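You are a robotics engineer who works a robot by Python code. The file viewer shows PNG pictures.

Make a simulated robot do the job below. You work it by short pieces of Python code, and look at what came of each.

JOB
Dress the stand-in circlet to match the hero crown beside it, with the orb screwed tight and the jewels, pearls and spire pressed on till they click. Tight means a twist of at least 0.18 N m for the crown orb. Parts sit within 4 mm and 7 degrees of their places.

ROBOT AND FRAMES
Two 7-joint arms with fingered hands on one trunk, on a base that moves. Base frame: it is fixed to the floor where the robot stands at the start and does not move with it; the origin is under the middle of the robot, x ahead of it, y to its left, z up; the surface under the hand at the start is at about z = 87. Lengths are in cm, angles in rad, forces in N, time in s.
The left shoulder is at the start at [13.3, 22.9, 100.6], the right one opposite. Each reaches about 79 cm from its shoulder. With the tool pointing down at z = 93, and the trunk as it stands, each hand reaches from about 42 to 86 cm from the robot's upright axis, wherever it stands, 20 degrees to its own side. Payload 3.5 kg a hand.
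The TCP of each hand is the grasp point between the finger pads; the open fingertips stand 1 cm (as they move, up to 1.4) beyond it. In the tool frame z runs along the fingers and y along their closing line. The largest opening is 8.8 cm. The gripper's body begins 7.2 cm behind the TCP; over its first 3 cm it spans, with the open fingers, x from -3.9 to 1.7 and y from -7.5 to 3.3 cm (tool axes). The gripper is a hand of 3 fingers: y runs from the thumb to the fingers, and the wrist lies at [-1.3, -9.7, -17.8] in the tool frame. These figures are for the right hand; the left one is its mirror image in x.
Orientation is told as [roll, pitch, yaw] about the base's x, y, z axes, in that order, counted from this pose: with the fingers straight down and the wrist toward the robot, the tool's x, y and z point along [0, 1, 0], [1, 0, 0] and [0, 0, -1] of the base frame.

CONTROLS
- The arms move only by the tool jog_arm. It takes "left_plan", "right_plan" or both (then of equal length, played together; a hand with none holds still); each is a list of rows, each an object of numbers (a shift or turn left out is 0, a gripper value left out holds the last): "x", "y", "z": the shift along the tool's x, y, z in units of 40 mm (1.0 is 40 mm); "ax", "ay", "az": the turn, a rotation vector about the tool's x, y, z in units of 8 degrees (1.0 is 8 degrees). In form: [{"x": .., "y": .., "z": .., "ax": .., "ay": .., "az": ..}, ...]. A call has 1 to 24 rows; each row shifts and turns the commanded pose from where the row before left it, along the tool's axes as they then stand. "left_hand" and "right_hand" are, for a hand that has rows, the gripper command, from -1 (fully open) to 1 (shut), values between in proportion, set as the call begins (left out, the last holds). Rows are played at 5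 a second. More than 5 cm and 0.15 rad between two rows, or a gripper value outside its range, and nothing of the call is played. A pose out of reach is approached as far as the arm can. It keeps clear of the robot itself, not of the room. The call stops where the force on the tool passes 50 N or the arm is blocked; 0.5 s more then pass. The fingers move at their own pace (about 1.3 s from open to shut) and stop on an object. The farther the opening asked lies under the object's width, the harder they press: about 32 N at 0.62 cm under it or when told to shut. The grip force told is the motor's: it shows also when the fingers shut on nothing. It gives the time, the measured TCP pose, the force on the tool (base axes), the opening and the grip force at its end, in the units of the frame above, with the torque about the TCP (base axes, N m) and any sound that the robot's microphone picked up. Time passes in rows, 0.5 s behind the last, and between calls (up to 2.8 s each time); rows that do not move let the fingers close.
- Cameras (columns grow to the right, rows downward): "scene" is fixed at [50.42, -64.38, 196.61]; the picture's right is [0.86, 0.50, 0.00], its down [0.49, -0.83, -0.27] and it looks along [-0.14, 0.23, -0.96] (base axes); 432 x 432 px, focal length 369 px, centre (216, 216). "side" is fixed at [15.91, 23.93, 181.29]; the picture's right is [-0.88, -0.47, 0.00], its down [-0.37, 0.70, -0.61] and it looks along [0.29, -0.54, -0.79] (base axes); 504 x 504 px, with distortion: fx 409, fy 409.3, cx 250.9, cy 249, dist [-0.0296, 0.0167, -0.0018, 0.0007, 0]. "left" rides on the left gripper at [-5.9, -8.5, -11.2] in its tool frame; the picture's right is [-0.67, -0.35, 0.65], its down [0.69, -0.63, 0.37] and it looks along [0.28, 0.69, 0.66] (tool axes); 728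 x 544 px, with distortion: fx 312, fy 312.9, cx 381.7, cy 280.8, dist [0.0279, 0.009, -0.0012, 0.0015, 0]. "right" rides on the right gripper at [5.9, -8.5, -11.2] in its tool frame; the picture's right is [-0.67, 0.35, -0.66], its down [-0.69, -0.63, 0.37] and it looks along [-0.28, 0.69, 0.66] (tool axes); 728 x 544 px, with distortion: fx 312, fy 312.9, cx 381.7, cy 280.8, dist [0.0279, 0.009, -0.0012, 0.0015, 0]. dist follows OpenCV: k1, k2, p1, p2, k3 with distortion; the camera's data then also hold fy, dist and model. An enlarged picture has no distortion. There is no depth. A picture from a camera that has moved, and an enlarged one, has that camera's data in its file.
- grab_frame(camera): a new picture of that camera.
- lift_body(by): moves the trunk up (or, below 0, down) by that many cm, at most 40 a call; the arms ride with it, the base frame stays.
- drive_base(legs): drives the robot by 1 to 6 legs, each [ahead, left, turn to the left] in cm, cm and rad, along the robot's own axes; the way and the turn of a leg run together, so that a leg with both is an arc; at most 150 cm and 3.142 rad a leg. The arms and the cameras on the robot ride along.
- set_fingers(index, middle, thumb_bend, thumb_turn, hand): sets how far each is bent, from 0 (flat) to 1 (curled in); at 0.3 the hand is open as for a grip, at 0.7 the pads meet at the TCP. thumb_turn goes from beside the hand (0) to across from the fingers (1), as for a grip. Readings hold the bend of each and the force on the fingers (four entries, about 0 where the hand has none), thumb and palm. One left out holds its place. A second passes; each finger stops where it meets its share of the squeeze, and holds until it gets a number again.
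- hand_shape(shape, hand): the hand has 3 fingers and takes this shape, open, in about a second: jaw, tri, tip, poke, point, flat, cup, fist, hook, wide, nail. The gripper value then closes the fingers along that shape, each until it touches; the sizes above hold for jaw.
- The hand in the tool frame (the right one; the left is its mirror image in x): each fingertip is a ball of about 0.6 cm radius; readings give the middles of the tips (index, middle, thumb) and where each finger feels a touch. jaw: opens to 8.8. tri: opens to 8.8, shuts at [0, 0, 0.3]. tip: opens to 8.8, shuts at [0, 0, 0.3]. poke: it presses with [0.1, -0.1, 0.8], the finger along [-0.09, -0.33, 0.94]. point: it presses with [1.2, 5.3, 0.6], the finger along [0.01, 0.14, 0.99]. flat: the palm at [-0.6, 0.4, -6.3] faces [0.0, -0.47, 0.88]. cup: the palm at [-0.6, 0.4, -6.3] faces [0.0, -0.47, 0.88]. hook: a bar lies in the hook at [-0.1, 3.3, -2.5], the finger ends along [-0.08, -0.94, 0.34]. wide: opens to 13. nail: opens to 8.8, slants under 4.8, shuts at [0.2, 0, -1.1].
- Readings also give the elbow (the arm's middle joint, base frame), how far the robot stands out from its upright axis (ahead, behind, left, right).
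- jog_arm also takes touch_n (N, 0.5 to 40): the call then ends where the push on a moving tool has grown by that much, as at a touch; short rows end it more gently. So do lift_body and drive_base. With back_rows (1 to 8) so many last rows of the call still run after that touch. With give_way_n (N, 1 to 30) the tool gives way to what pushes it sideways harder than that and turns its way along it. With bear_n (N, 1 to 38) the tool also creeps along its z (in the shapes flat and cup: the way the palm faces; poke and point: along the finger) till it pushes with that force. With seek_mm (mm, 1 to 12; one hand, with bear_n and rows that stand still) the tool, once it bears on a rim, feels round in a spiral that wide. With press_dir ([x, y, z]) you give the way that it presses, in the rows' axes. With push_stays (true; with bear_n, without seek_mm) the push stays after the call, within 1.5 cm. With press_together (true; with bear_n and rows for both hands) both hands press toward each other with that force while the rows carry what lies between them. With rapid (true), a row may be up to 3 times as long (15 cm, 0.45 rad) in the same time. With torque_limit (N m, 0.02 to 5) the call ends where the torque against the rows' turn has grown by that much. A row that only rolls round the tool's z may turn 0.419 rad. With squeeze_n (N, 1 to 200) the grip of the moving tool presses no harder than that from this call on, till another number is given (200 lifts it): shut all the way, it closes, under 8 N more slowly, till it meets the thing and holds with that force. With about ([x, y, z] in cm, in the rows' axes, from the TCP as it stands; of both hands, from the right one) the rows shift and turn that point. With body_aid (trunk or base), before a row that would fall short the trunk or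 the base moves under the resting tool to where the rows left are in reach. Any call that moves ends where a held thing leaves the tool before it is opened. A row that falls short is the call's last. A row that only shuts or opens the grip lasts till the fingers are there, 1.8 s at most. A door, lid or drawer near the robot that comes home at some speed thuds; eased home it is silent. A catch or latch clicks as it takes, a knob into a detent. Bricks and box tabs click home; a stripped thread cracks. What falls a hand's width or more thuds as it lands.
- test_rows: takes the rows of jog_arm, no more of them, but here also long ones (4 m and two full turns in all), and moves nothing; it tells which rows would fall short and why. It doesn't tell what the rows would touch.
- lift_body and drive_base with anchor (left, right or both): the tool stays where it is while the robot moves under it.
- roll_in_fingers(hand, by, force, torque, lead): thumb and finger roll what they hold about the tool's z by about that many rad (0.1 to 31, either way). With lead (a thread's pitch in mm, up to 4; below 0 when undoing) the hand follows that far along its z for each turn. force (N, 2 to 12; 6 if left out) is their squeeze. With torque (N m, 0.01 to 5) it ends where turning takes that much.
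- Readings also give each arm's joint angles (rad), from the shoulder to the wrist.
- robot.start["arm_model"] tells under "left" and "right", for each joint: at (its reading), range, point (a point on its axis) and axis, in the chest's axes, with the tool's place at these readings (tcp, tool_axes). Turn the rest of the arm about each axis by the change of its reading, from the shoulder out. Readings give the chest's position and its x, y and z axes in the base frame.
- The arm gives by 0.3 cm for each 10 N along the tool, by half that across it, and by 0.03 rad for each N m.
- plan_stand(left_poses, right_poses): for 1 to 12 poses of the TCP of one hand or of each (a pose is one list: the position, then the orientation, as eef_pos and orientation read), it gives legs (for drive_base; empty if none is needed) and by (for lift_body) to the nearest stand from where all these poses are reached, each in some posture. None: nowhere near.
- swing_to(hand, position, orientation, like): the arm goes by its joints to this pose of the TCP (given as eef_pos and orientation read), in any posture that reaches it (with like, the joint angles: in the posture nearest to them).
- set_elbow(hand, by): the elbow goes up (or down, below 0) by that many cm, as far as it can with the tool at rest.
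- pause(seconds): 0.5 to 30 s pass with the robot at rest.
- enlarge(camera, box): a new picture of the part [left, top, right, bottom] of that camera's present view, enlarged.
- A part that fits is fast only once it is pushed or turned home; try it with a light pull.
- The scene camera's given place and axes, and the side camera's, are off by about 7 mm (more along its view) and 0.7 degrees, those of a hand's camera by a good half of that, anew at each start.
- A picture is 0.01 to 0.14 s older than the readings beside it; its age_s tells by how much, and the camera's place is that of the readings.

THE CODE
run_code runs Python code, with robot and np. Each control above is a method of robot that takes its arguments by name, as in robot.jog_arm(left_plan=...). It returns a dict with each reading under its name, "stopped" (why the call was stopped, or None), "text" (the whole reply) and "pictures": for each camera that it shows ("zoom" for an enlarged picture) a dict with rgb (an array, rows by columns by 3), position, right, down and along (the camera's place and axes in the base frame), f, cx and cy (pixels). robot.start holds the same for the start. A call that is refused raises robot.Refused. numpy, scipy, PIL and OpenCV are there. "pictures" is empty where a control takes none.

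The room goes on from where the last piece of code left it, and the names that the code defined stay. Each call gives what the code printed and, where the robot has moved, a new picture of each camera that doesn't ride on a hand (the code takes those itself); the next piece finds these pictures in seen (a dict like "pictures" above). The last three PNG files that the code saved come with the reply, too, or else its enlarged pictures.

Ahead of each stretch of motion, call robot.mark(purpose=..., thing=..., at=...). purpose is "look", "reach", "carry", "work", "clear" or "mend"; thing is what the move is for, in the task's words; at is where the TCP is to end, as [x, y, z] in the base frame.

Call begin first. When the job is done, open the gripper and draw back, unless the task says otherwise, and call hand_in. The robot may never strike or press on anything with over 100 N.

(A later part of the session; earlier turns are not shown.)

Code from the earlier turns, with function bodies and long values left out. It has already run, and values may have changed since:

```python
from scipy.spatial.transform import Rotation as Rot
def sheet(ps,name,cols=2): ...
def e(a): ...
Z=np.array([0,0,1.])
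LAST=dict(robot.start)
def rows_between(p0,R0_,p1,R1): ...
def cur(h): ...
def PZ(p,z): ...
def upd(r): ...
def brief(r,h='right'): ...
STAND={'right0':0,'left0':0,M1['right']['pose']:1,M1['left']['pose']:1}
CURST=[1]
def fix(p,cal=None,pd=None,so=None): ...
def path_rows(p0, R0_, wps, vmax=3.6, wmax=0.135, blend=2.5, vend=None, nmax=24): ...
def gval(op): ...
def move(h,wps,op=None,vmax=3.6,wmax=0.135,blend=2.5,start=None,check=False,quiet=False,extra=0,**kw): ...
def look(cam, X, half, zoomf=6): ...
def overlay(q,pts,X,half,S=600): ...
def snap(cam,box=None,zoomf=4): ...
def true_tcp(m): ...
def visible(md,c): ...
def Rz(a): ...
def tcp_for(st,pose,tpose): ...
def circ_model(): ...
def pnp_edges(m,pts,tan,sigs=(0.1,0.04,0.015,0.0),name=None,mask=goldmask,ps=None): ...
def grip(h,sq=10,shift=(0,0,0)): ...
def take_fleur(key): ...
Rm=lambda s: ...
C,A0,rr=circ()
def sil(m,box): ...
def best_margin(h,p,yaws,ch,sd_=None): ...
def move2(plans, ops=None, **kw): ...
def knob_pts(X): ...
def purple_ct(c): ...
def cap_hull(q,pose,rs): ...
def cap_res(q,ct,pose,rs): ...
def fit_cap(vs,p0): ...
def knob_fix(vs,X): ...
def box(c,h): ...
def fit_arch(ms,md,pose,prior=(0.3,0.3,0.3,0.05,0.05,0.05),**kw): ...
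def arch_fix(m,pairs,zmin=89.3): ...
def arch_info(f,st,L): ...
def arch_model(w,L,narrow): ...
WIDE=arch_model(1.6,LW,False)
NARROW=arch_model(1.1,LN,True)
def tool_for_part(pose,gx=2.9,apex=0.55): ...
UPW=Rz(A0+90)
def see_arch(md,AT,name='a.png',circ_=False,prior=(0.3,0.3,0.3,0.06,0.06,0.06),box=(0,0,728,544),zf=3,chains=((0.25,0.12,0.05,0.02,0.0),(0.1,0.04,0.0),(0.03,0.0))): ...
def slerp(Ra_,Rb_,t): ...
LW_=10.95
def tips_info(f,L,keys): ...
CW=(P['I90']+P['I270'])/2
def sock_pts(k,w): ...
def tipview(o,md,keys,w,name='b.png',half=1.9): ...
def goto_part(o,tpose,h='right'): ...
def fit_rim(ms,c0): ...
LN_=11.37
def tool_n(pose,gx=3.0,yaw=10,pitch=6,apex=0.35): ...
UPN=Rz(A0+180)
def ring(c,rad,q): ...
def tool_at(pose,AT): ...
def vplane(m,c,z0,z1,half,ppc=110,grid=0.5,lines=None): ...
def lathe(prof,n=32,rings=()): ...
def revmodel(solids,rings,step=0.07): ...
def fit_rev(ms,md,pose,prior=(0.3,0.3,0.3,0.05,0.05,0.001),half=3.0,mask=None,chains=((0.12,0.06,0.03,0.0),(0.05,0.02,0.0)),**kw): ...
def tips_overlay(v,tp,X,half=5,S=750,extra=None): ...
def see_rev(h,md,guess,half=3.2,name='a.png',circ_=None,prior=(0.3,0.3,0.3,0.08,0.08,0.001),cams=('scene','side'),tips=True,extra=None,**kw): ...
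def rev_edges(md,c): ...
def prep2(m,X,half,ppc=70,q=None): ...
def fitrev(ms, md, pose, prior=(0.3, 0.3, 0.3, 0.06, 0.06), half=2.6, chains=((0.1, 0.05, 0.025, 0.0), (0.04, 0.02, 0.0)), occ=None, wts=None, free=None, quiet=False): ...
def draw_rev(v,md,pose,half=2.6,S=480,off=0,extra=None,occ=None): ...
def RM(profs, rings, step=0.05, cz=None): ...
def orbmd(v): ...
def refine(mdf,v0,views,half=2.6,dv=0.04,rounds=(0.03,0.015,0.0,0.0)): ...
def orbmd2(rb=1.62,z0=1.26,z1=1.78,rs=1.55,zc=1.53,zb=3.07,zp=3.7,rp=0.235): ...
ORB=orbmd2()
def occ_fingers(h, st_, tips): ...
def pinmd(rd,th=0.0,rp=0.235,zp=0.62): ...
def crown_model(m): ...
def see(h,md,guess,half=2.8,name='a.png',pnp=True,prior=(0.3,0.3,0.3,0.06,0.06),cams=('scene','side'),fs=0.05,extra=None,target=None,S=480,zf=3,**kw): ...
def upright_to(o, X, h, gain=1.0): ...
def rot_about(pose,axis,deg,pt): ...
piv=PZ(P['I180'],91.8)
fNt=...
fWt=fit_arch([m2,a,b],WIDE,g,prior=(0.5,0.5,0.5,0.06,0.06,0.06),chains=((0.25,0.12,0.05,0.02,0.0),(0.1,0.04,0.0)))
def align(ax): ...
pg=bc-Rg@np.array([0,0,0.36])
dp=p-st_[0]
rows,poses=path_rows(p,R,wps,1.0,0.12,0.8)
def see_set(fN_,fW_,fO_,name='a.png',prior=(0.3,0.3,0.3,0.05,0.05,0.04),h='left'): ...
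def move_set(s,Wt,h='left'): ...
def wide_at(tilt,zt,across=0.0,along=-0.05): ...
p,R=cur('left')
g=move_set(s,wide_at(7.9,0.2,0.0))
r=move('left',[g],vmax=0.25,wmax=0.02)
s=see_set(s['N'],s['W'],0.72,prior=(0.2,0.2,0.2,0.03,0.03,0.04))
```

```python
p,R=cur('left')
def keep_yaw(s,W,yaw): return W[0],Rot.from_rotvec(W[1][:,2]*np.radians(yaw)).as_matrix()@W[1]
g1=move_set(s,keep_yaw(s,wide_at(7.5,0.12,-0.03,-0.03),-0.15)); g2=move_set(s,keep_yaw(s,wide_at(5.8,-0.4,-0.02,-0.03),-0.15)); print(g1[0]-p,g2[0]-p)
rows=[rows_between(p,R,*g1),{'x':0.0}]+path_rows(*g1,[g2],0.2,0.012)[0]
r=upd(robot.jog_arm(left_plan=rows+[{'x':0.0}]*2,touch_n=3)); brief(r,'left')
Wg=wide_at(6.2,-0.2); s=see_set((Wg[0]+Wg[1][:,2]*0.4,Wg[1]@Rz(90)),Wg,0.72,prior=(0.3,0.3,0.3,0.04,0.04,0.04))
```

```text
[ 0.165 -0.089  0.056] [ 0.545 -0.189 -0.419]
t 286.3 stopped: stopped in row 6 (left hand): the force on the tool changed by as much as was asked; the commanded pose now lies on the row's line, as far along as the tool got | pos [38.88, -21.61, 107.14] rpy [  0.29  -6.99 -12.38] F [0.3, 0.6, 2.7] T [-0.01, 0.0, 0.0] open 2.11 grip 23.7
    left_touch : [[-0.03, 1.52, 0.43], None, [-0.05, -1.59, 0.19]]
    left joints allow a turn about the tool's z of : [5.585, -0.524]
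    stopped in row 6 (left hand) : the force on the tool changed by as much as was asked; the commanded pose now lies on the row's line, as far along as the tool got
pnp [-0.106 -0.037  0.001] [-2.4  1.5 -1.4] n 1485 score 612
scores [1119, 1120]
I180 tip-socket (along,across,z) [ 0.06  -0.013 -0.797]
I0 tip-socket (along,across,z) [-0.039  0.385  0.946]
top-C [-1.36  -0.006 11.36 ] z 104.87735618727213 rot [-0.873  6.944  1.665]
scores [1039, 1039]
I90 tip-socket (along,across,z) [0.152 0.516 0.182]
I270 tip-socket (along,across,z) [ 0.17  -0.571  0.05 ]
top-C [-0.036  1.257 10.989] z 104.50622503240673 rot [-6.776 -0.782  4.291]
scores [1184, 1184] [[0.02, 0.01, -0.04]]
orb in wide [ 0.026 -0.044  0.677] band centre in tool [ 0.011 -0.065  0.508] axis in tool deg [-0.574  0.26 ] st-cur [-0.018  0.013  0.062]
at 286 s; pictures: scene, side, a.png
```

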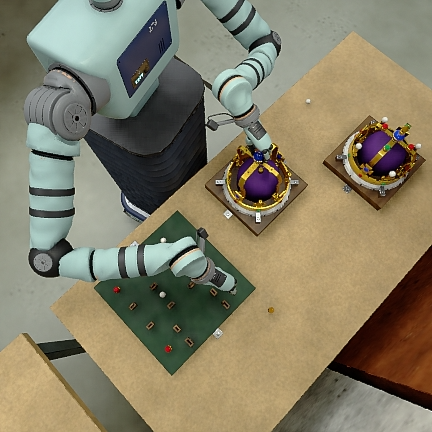

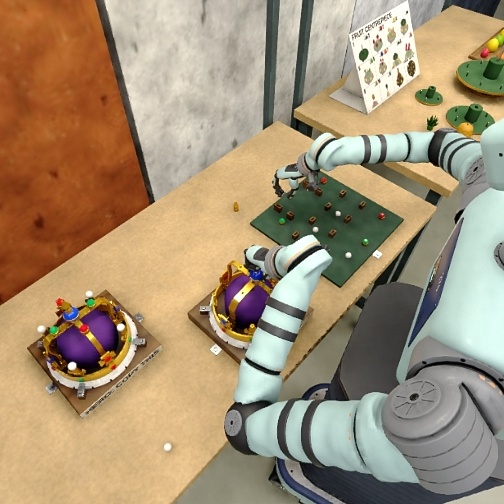

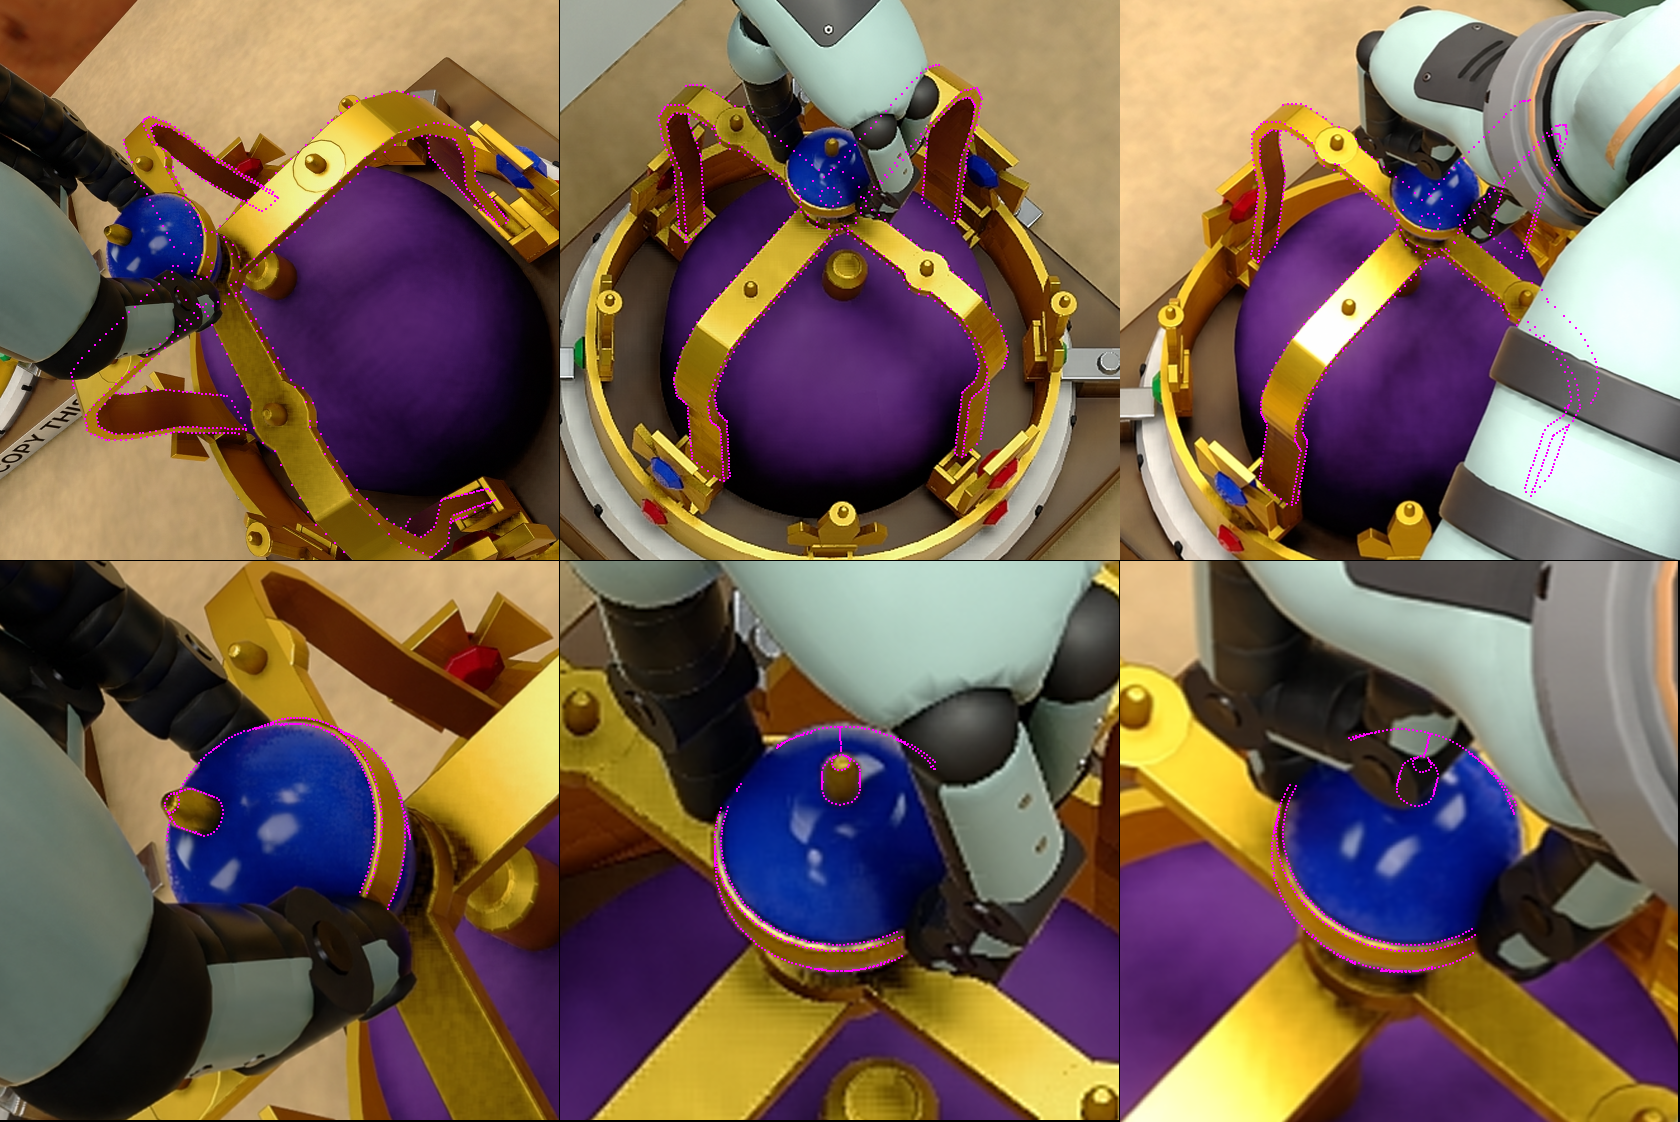

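```python
print(LAST['left_fingertips'],LAST['left_bend'])
p,R=cur('left')
g=move_set(s,wide_at(6.3,0.22,0.0,-0.04)); g=(g[0]+Z*0.12,g[1]); print(g[0]-p,np.degrees(Rot.from_matrix(g[1]@R.T).as_rotvec()))
rows=[rows_between(p,R,p+Z*0.3,R)]+path_rows(p+Z*0.3,R,[g],0.25,0.025)[0]
r=upd(robot.jog_arm(left_plan=rows+[{'x':0.0}]*2)); brief(r,'left'); print(LAST['left_fingertips'],LAST['left_bend'])
Wg=wide_at(6.3,0.25); s=see_set((Wg[0]+Wg[1][:,2]*0.4,Wg[1]@Rz(90)),Wg,0.72,prior=(0.3,0.3,0.3,0.04,0.04,0.06))
```

```text
[[0.02, 1.69, 0.35], [0.69, -0.17, -5.02], [-0.14, -1.86, 0.19]] [0.6, 1.0, 0.58, 1.0]
[0.085 0.018 0.237] [-0.405  0.602 -4.325]
t 288.1 stopped: None | pos [38.92, -21.55, 107.2] rpy [ -0.23  -6.07 -16.67] F [-0.7, 0.1, -3.2] T [-0.01, 0.01, 0.02] open 2.1 grip 24.3
    left_mean force : [0.08, 0.05, -3.31]
    left_touch : [[-0.01, 1.5, 0.45], None, [0.04, -1.61, 0.3]]
    right_mean force : [0.06, 0.15, 0.26]
    left joints allow a turn about the tool's z of : [5.585, -0.524]
[[0.02, 1.69, 0.35], [0.69, -0.17, -5.02], [0.02, -1.93, 0.17]] [0.59, 1.0, 0.57, 1.0]
pnp [0.039 0.007 0.135] [-0.9  1.6 -0.4] n 1494 score 658
scores [1109, 1109]
I180 tip-socket (along,across,z) [-0.021  0.039 -0.512]
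I0 tip-socket (along,across,z) [-0.094 -0.487  0.965]
top-C [-1.211  0.112 11.533] z 105.0499859485656 rot [ 1.585  5.861 -2.151]
scores [1044, 1044]
I90 tip-socket (along,across,z) [-0.24  -0.26   0.127]
I270 tip-socket (along,across,z) [-0.234  0.654  0.365]
top-C [ 0.007  1.186 11.149] z 104.66589924681678 rot [-5.224  1.11  -3.593]
scores [1131, 1127] [[0.02, 0.01, -0.05]]
orb in wide [ 0.035 -0.029  0.678] band centre in tool [ 0.076 -0.057  0.521] axis in tool deg [0.622 0.851] st-cur [ 0.08  -0.005  0.178]
at 288 s; pictures: scene, side, a.png
```

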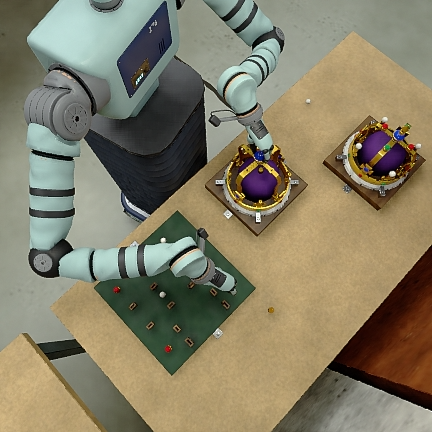

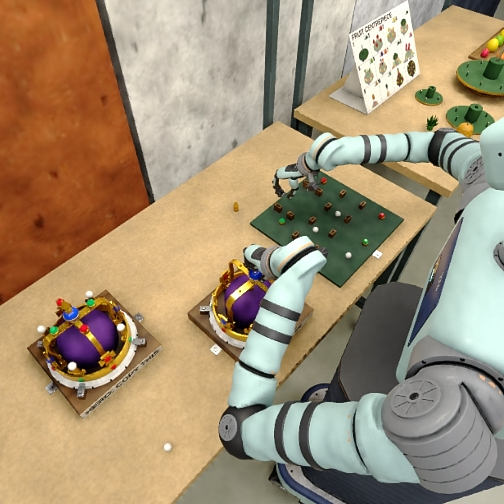

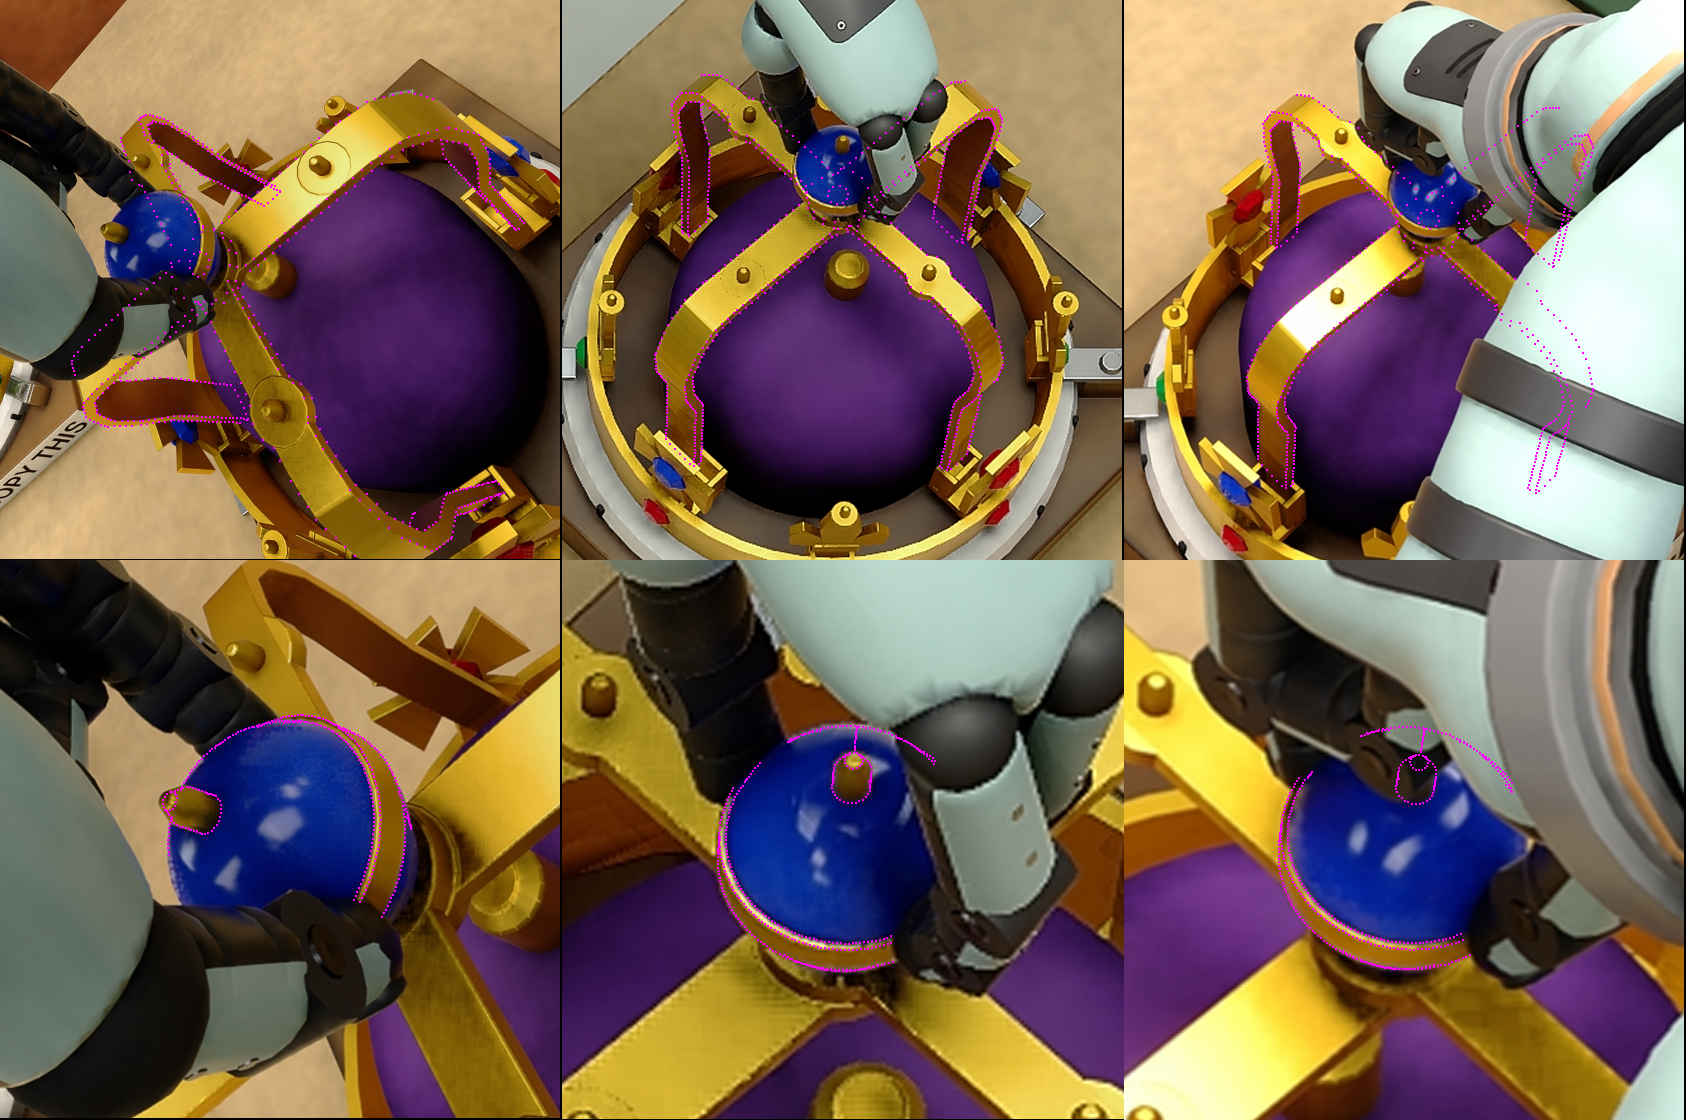

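```python
p,R=cur('left')
g=move_set(s,wide_at(9.3,0.24,-0.33,-0.04)); print(g[0]-p,np.degrees(Rot.from_matrix(g[1]@R.T).as_rotvec()))
r=move('left',[g],vmax=0.2,wmax=0.025,extra=2); print(LAST['left_bend'])
Wg=wide_at(9.3,0.24,-0.33); s=see_set((Wg[0]+Wg[1][:,2]*0.4,Rot.from_rotvec(-e(A0+90)*np.radians(7.3)).as_matrix()@UPN),Wg,0.70,prior=(0.3,0.3,0.3,0.04,0.04,0.06))
```

```text
[-0.455  0.014 -0.123] [-0.249 -4.146  3.67 ]
t 289.8 stopped: None | pos [38.35, -21.41, 107.19] rpy [  0.52 -10.03 -12.95] F [0.0, -0.5, -2.7] T [0.0, 0.03, 0.01] open 2.1 grip 23.8
    left_mean force : [0.36, -0.02, -3.23]
    left_touch : [[-0.03, 1.5, 0.36], None, [0.12, -1.58, 0.24]]
    right_mean force : [-0.27, 0.14, 0.32]
    left joints allow a turn about the tool's z of : [5.585, -0.698]
   rows 8 err [-0.115  0.126  0.113] deg [-0.06  0.13  0.15] q [0.726, 0.339, -0.925, 2.192, 0.909, -2.232, 1.819] tips [[0.02, 1.69, 0.35], [0.69, -0.17, -5.02], [0.17, -1.89, 0.24]]
[0.59, 1.0, 0.6, 1.0]
pnp [-0.044 -0.044 -0.044] [-0.1  0.8 -0.6] n 1468 score 590
scores [1184, 1184]
I180 tip-socket (along,across,z) [ 0.078  0.053 -1.001]
I0 tip-socket (along,across,z) [-0.071  0.178  1.144]
top-C [-1.69   0.075 11.315] z 104.8321592531271 rot [-0.171  8.57   0.538]
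scores [1094, 1094]
I90 tip-socket (along,across,z) [ 0.052 -0.121  0.154]
I270 tip-socket (along,across,z) [0.031 0.173 0.036]
top-C [-0.014  1.628 10.927] z 104.4443401216407 rot [-8.413 -0.385 -1.203]
scores [1195, 1190] [[0.04, 0.03, -0.03]]
orb in wide [ 0.047 -0.013  0.712] band centre in tool [ 0.106 -0.042  0.535] axis in tool deg [0.386 1.756] st-cur [ 0.011 -0.095 -0.005]
at 290 s; pictures: scene, side, a.png
```

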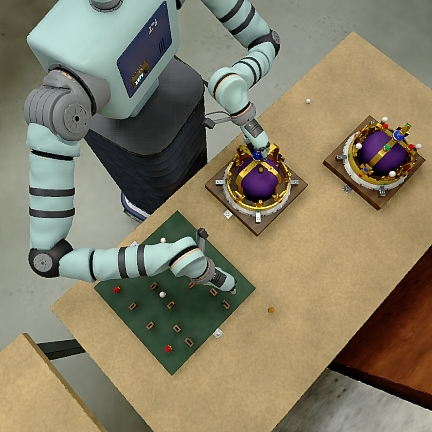

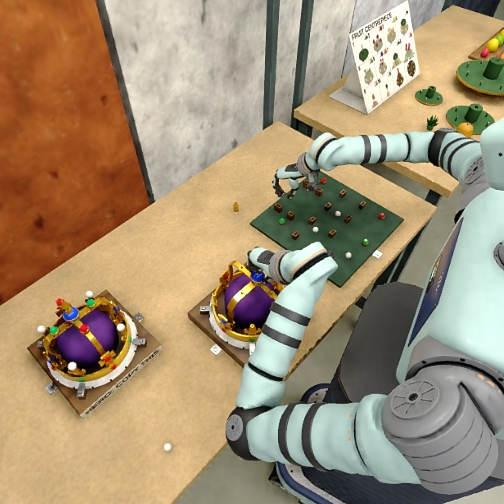

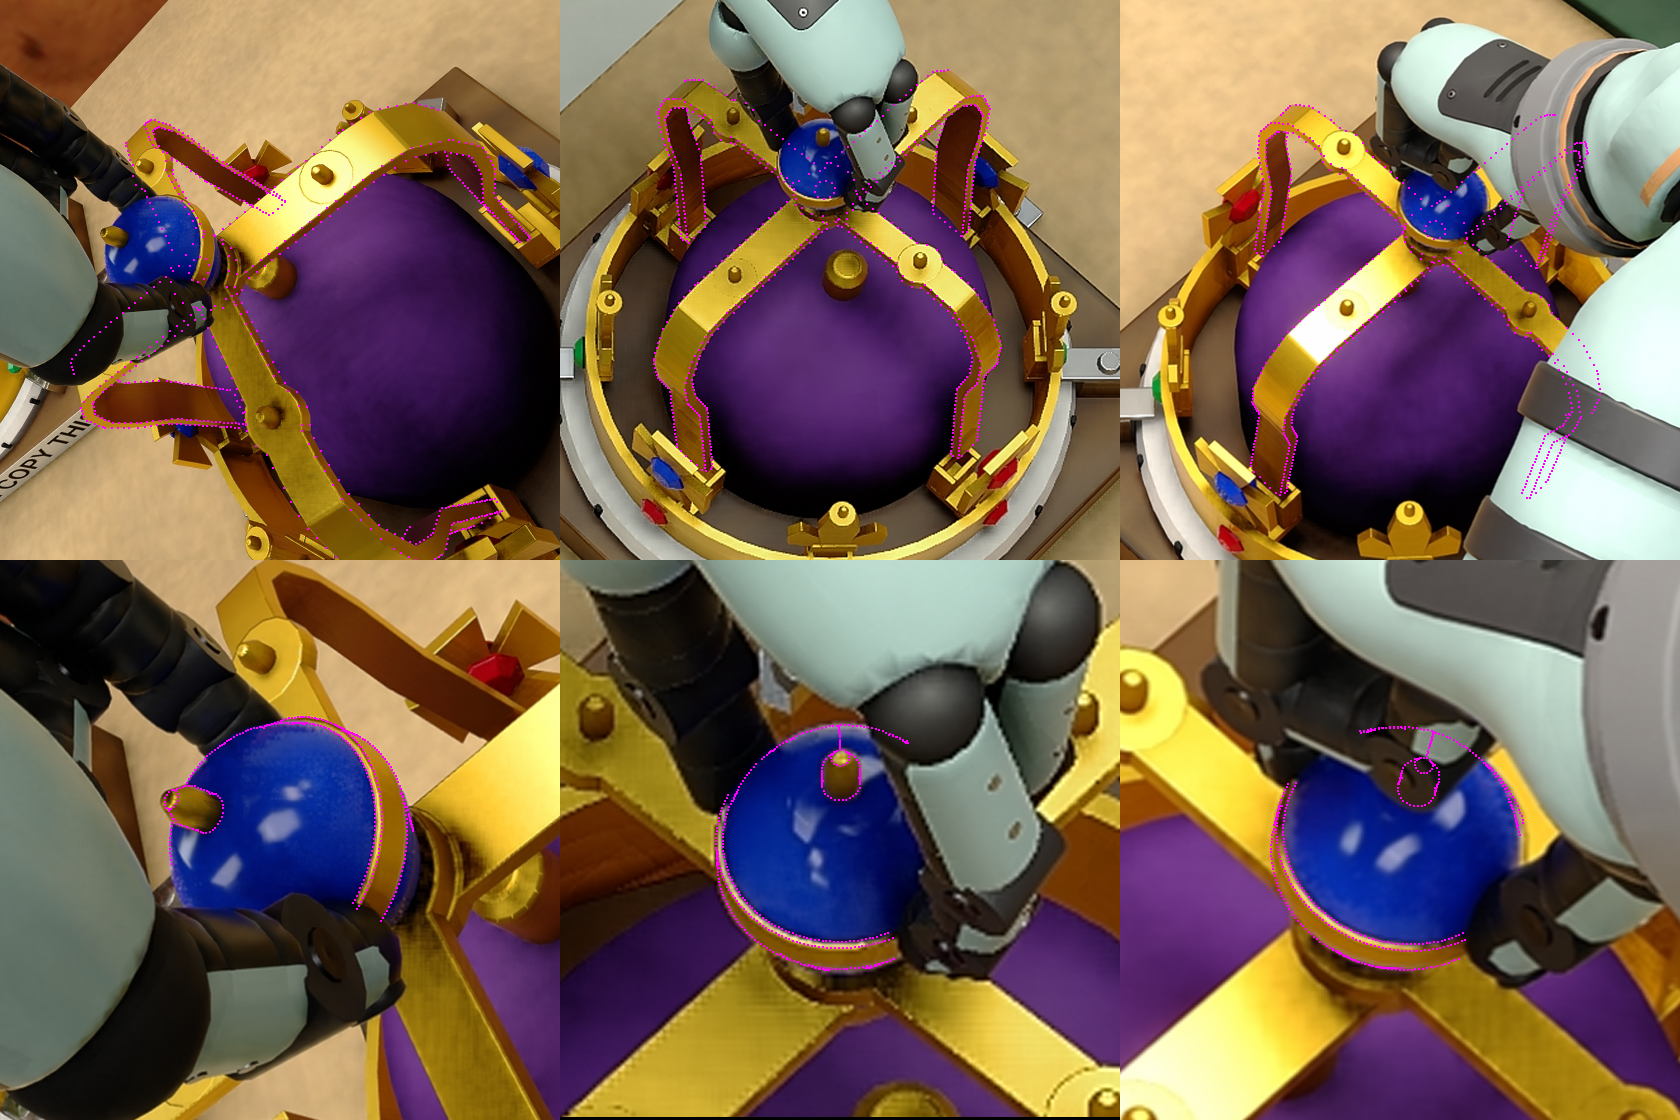

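```python
p,R=cur('left'); u=e(A0); p1=p+0.16*u-0.05*e(A0+90)
rows=[rows_between(p,R,p1,R),{'x':0.0}]+[rows_between(p1,R,p1-Z*0.06,R) for _ in range(7)]
r=upd(robot.jog_arm(left_plan=rows+[{'x':0.0}]*2,touch_n=1.8)); brief(r,'left'); print(LAST['left_fingertips'])
s=see_set((s['N'][0]+0.16*u-Z*0.2,s['N'][1]),(s['W'][0]+0.16*u-Z*0.2,s['W'][1]),0.70,prior=(0.3,0.3,0.3,0.04,0.04,0.06))
```

```text
t 292.2 stopped: None | pos [38.56, -21.67, 106.85] rpy [  0.52 -10.03 -12.95] F [-0.6, -0.9, -0.6] T [-0.05, 0.01, -0.02] open 2.17 grip 23.9
    left_mean force : [-0.71, -1.4, 0.16]
    left_touch : [[-0.11, 1.52, 0.43], None, [0.03, -1.59, 0.27]]
    right_mean force : [-0.26, 0.28, 0.14]
    left joints allow a turn about the tool's z of : [5.585, -0.698]
[[-0.08, 1.74, 0.31], [0.69, -0.17, -5.02], [0.04, -1.87, 0.25]]
pnp [-0.056 -0.006  0.008] [ 0.7  0.2 -3.5] n 1438 score 619
scores [1145, 1145]
I180 tip-socket (along,across,z) [ 0.077  0.062 -1.114]
I0 tip-socket (along,across,z) [-0.028 -0.064  0.708]
top-C [-1.415 -0.12  11.075] z 104.59199978036638 rot [-0.635  7.276 -0.432]
scores [1063, 1063]
I90 tip-socket (along,across,z) [ 0.034 -0.565  0.036]
I270 tip-socket (along,across,z) [ 0.025 -0.031 -0.359]
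top-C [-0.206  1.359 10.66 ] z 104.17690266125967 rot [-8.682 -1.41  -2.24 ]
scores [1187, 1183] [[0.03, 0.04, -0.04]]
orb in wide [ 0.029 -0.004  0.695] band centre in tool [ 0.005 -0.054  0.523] axis in tool deg [-0.508  1.427] st-cur [ 0.021 -0.028  0.039]
at 292 s; pictures: scene, side, a.png
```

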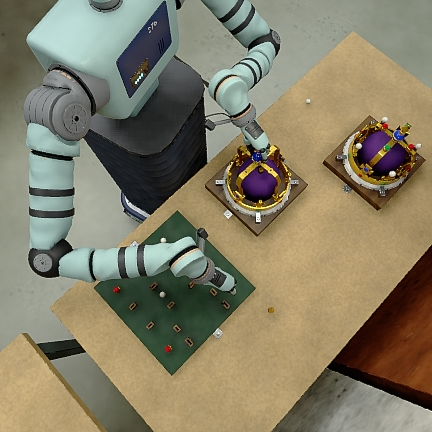

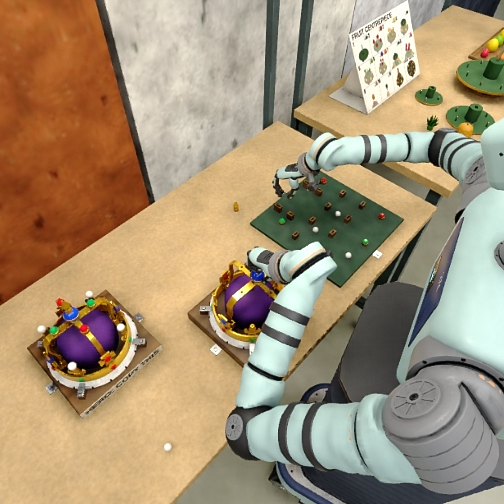

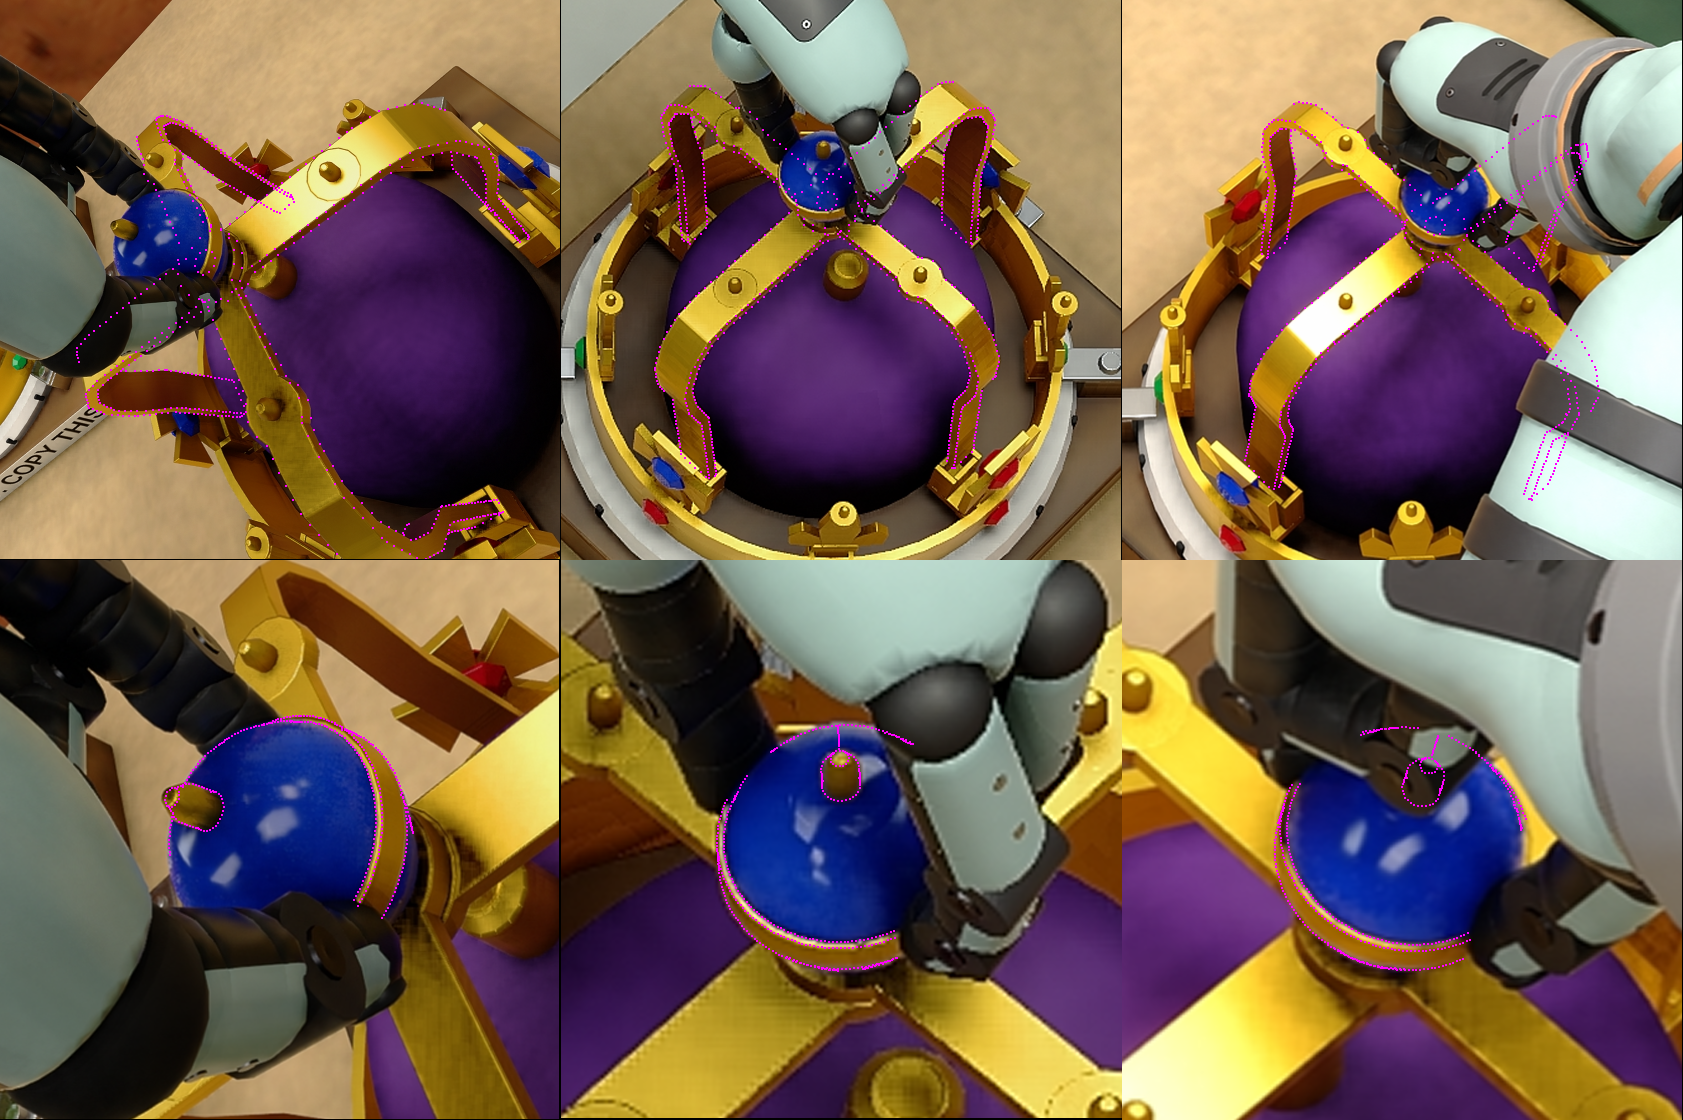

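```python
p,R=cur('left'); W=s['W']
Wt=rot_about(W,e(A0+90),2.3,W[0]); Wt=keep_yaw(s,(Wt[0]+Z*0.1-0.06*e(A0+90),Wt[1]),2.2)
g=move_set(s,Wt); print(g[0]-p)
p1=p+Z*0.1-0.06*e(A0+90)
rows=[rows_between(p,R,p1,R)]+path_rows(p1,R,[g],0.2,0.014)[0]
r=upd(robot.jog_arm(left_plan=rows+[{'x':0.0}]*2)); brief(r,'left'); print(LAST['left_fingertips'])
s=see_set(s['N'],rot_about(keep_yaw(s,W,1.5),e(A0+90),1.5,W[0]),0.70,prior=(0.3,0.3,0.3,0.04,0.04,0.06))
```

```text
[ 0.09  -0.084  0.113]
t 294.1 stopped: None | pos [38.79, -21.79, 106.82] rpy [  0.52  -7.96 -10.71] F [0.4, 0.1, -3.3] T [0.01, 0.0, 0.01] open 2.17 grip 23.8
    left_mean force : [0.2, 0.1, -2.93]
    left_touch : [[-0.08, 1.47, 0.36], None, [-0.02, -1.62, 0.23]]
    right_mean force : [0.63, -0.03, -0.31]
    left joints allow a turn about the tool's z of : [5.585, -0.524]
[[-0.08, 1.74, 0.31], [0.69, -0.17, -5.02], [-0.12, -1.87, 0.19]]
pnp [-0.101 -0.072  0.05 ] [-1.7  1.9  0.2] n 1466 score 637
scores [1124, 1124]
I180 tip-socket (along,across,z) [ 0.056 -0.033 -1.137]
I0 tip-socket (along,across,z) [-0.04   0.084  0.617]
top-C [-1.375 -0.139 11.024] z 104.54162395719861 rot [-0.806  6.996  0.542]
scores [1053, 1053]
I90 tip-socket (along,across,z) [-0.041 -0.014 -0.09 ]
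I270 tip-socket (along,across,z) [-0.063  0.015 -0.357]
top-C [-0.251  1.326 10.644] z 104.16127280679625 rot [-6.952 -1.058 -0.183]
scores [1180, 1181] [[0.03, 0.04, -0.03]]
orb in wide [ 0.046 -0.02   0.695] band centre in tool [ 0.009 -0.055  0.555] axis in tool deg [-0.021  1.046] st-cur [-0.087  0.03   0.098]
at 294 s; pictures: scene, side, a.png
```

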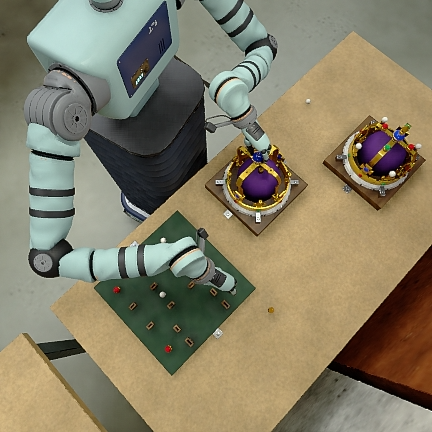

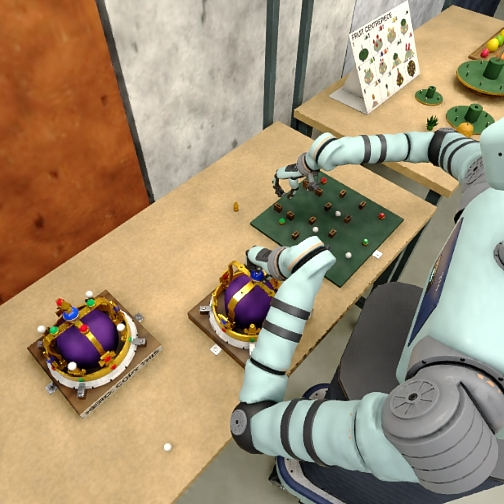

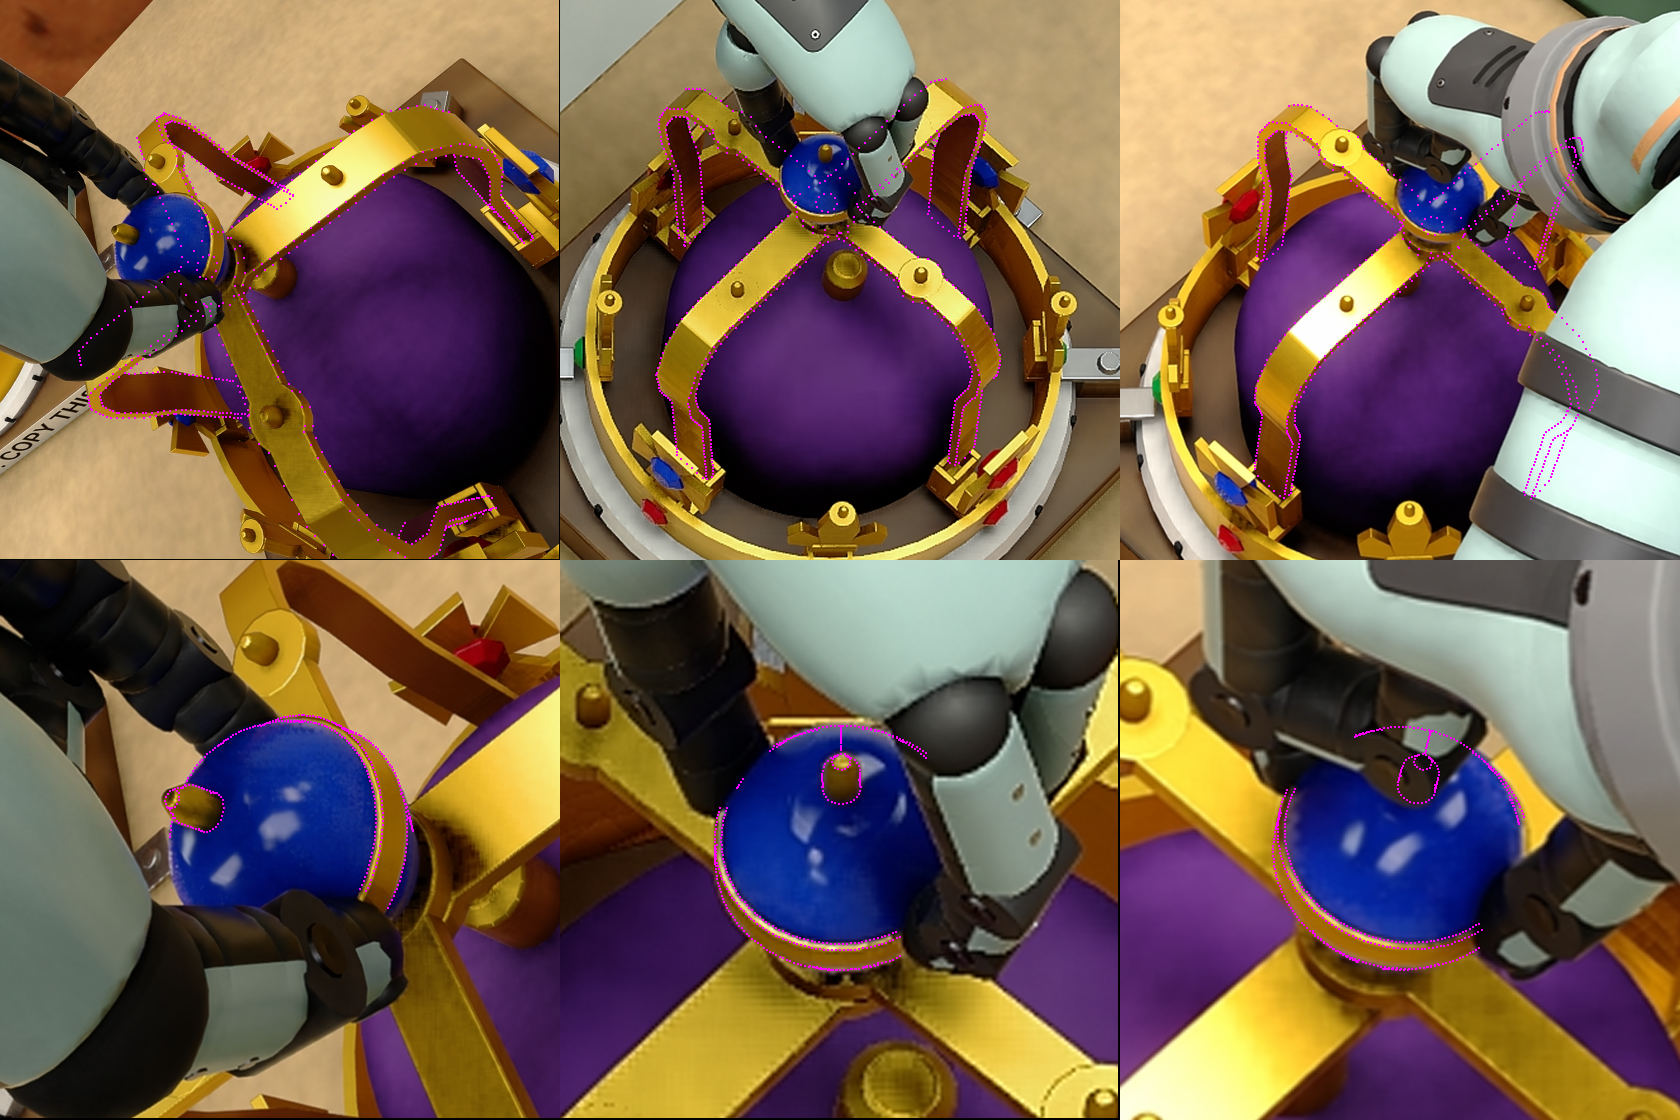

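```python
p,R=cur('left')
Wg=keep_yaw(s,wide_at(4.8,-0.5,0.0,-0.05),-0.45); g=move_set(s,Wg); print(g[0]-p)
p1=p-Z*0.15+0.1*u
rows=[rows_between(p,R,p1,R)]+path_rows(p1,R,[g],0.2,0.014)[0]
r=upd(robot.jog_arm(left_plan=rows+[{'x':0.0}]*2,touch_n=3)); brief(r,'left'); print(LAST['left_fingertips'])
s=see_set((Wg[0]+Wg[1][:,2]*0.4,Wg[1]@Rz(90)),Wg,0.70,prior=(0.3,0.3,0.3,0.04,0.04,0.04))
```

```text
[ 0.561  0.113 -0.224]
t 295.9 stopped: None | pos [39.32, -21.58, 106.79] rpy [ -0.57  -5.39 -10.89] F [1.2, -0.1, -2.2] T [-0.01, -0.02, 0.01] open 2.17 grip 24.2
    left_mean force : [0.1, 0.29, -3.2]
    left_touch : [[-0.1, 1.57, 0.31], None, [-0.03, -1.52, 0.31]]
    right_mean force : [-0.03, 0.35, 0.02]
    left joints allow a turn about the tool's z of : [5.585, -0.524]
[[-0.08, 1.74, 0.31], [0.69, -0.17, -5.02], [-0.12, -1.87, 0.19]]
pnp [-0.058 -0.059 -0.018] [-1.2  0.4 -1.6] n 1478 score 640
scores [1093, 1093]
I180 tip-socket (along,across,z) [ 0.005 -0.03  -1.018]
I0 tip-socket (along,across,z) [-0.031  0.114  0.141]
top-C [-0.929  0.099 10.894] z 104.41162122513191 rot [0.308 4.623 0.588]
scores [1033, 1033]
I90 tip-socket (along,across,z) [-0.041  0.009 -0.435]
I270 tip-socket (along,across,z) [-0.065  0.04  -0.382]
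top-C [-0.01   0.891 10.507] z 104.02460855769719 rot [-4.542  0.214 -0.116]
scores [1173, 1174] [[0.03, 0.03, -0.05]]
orb in wide [ 0.064 -0.013  0.706] band centre in tool [ 0.003 -0.063  0.543] axis in tool deg [-0.164  0.928] st-cur [-0.002 -0.023  0.   ]
at 296 s; pictures: scene, side, a.png
```

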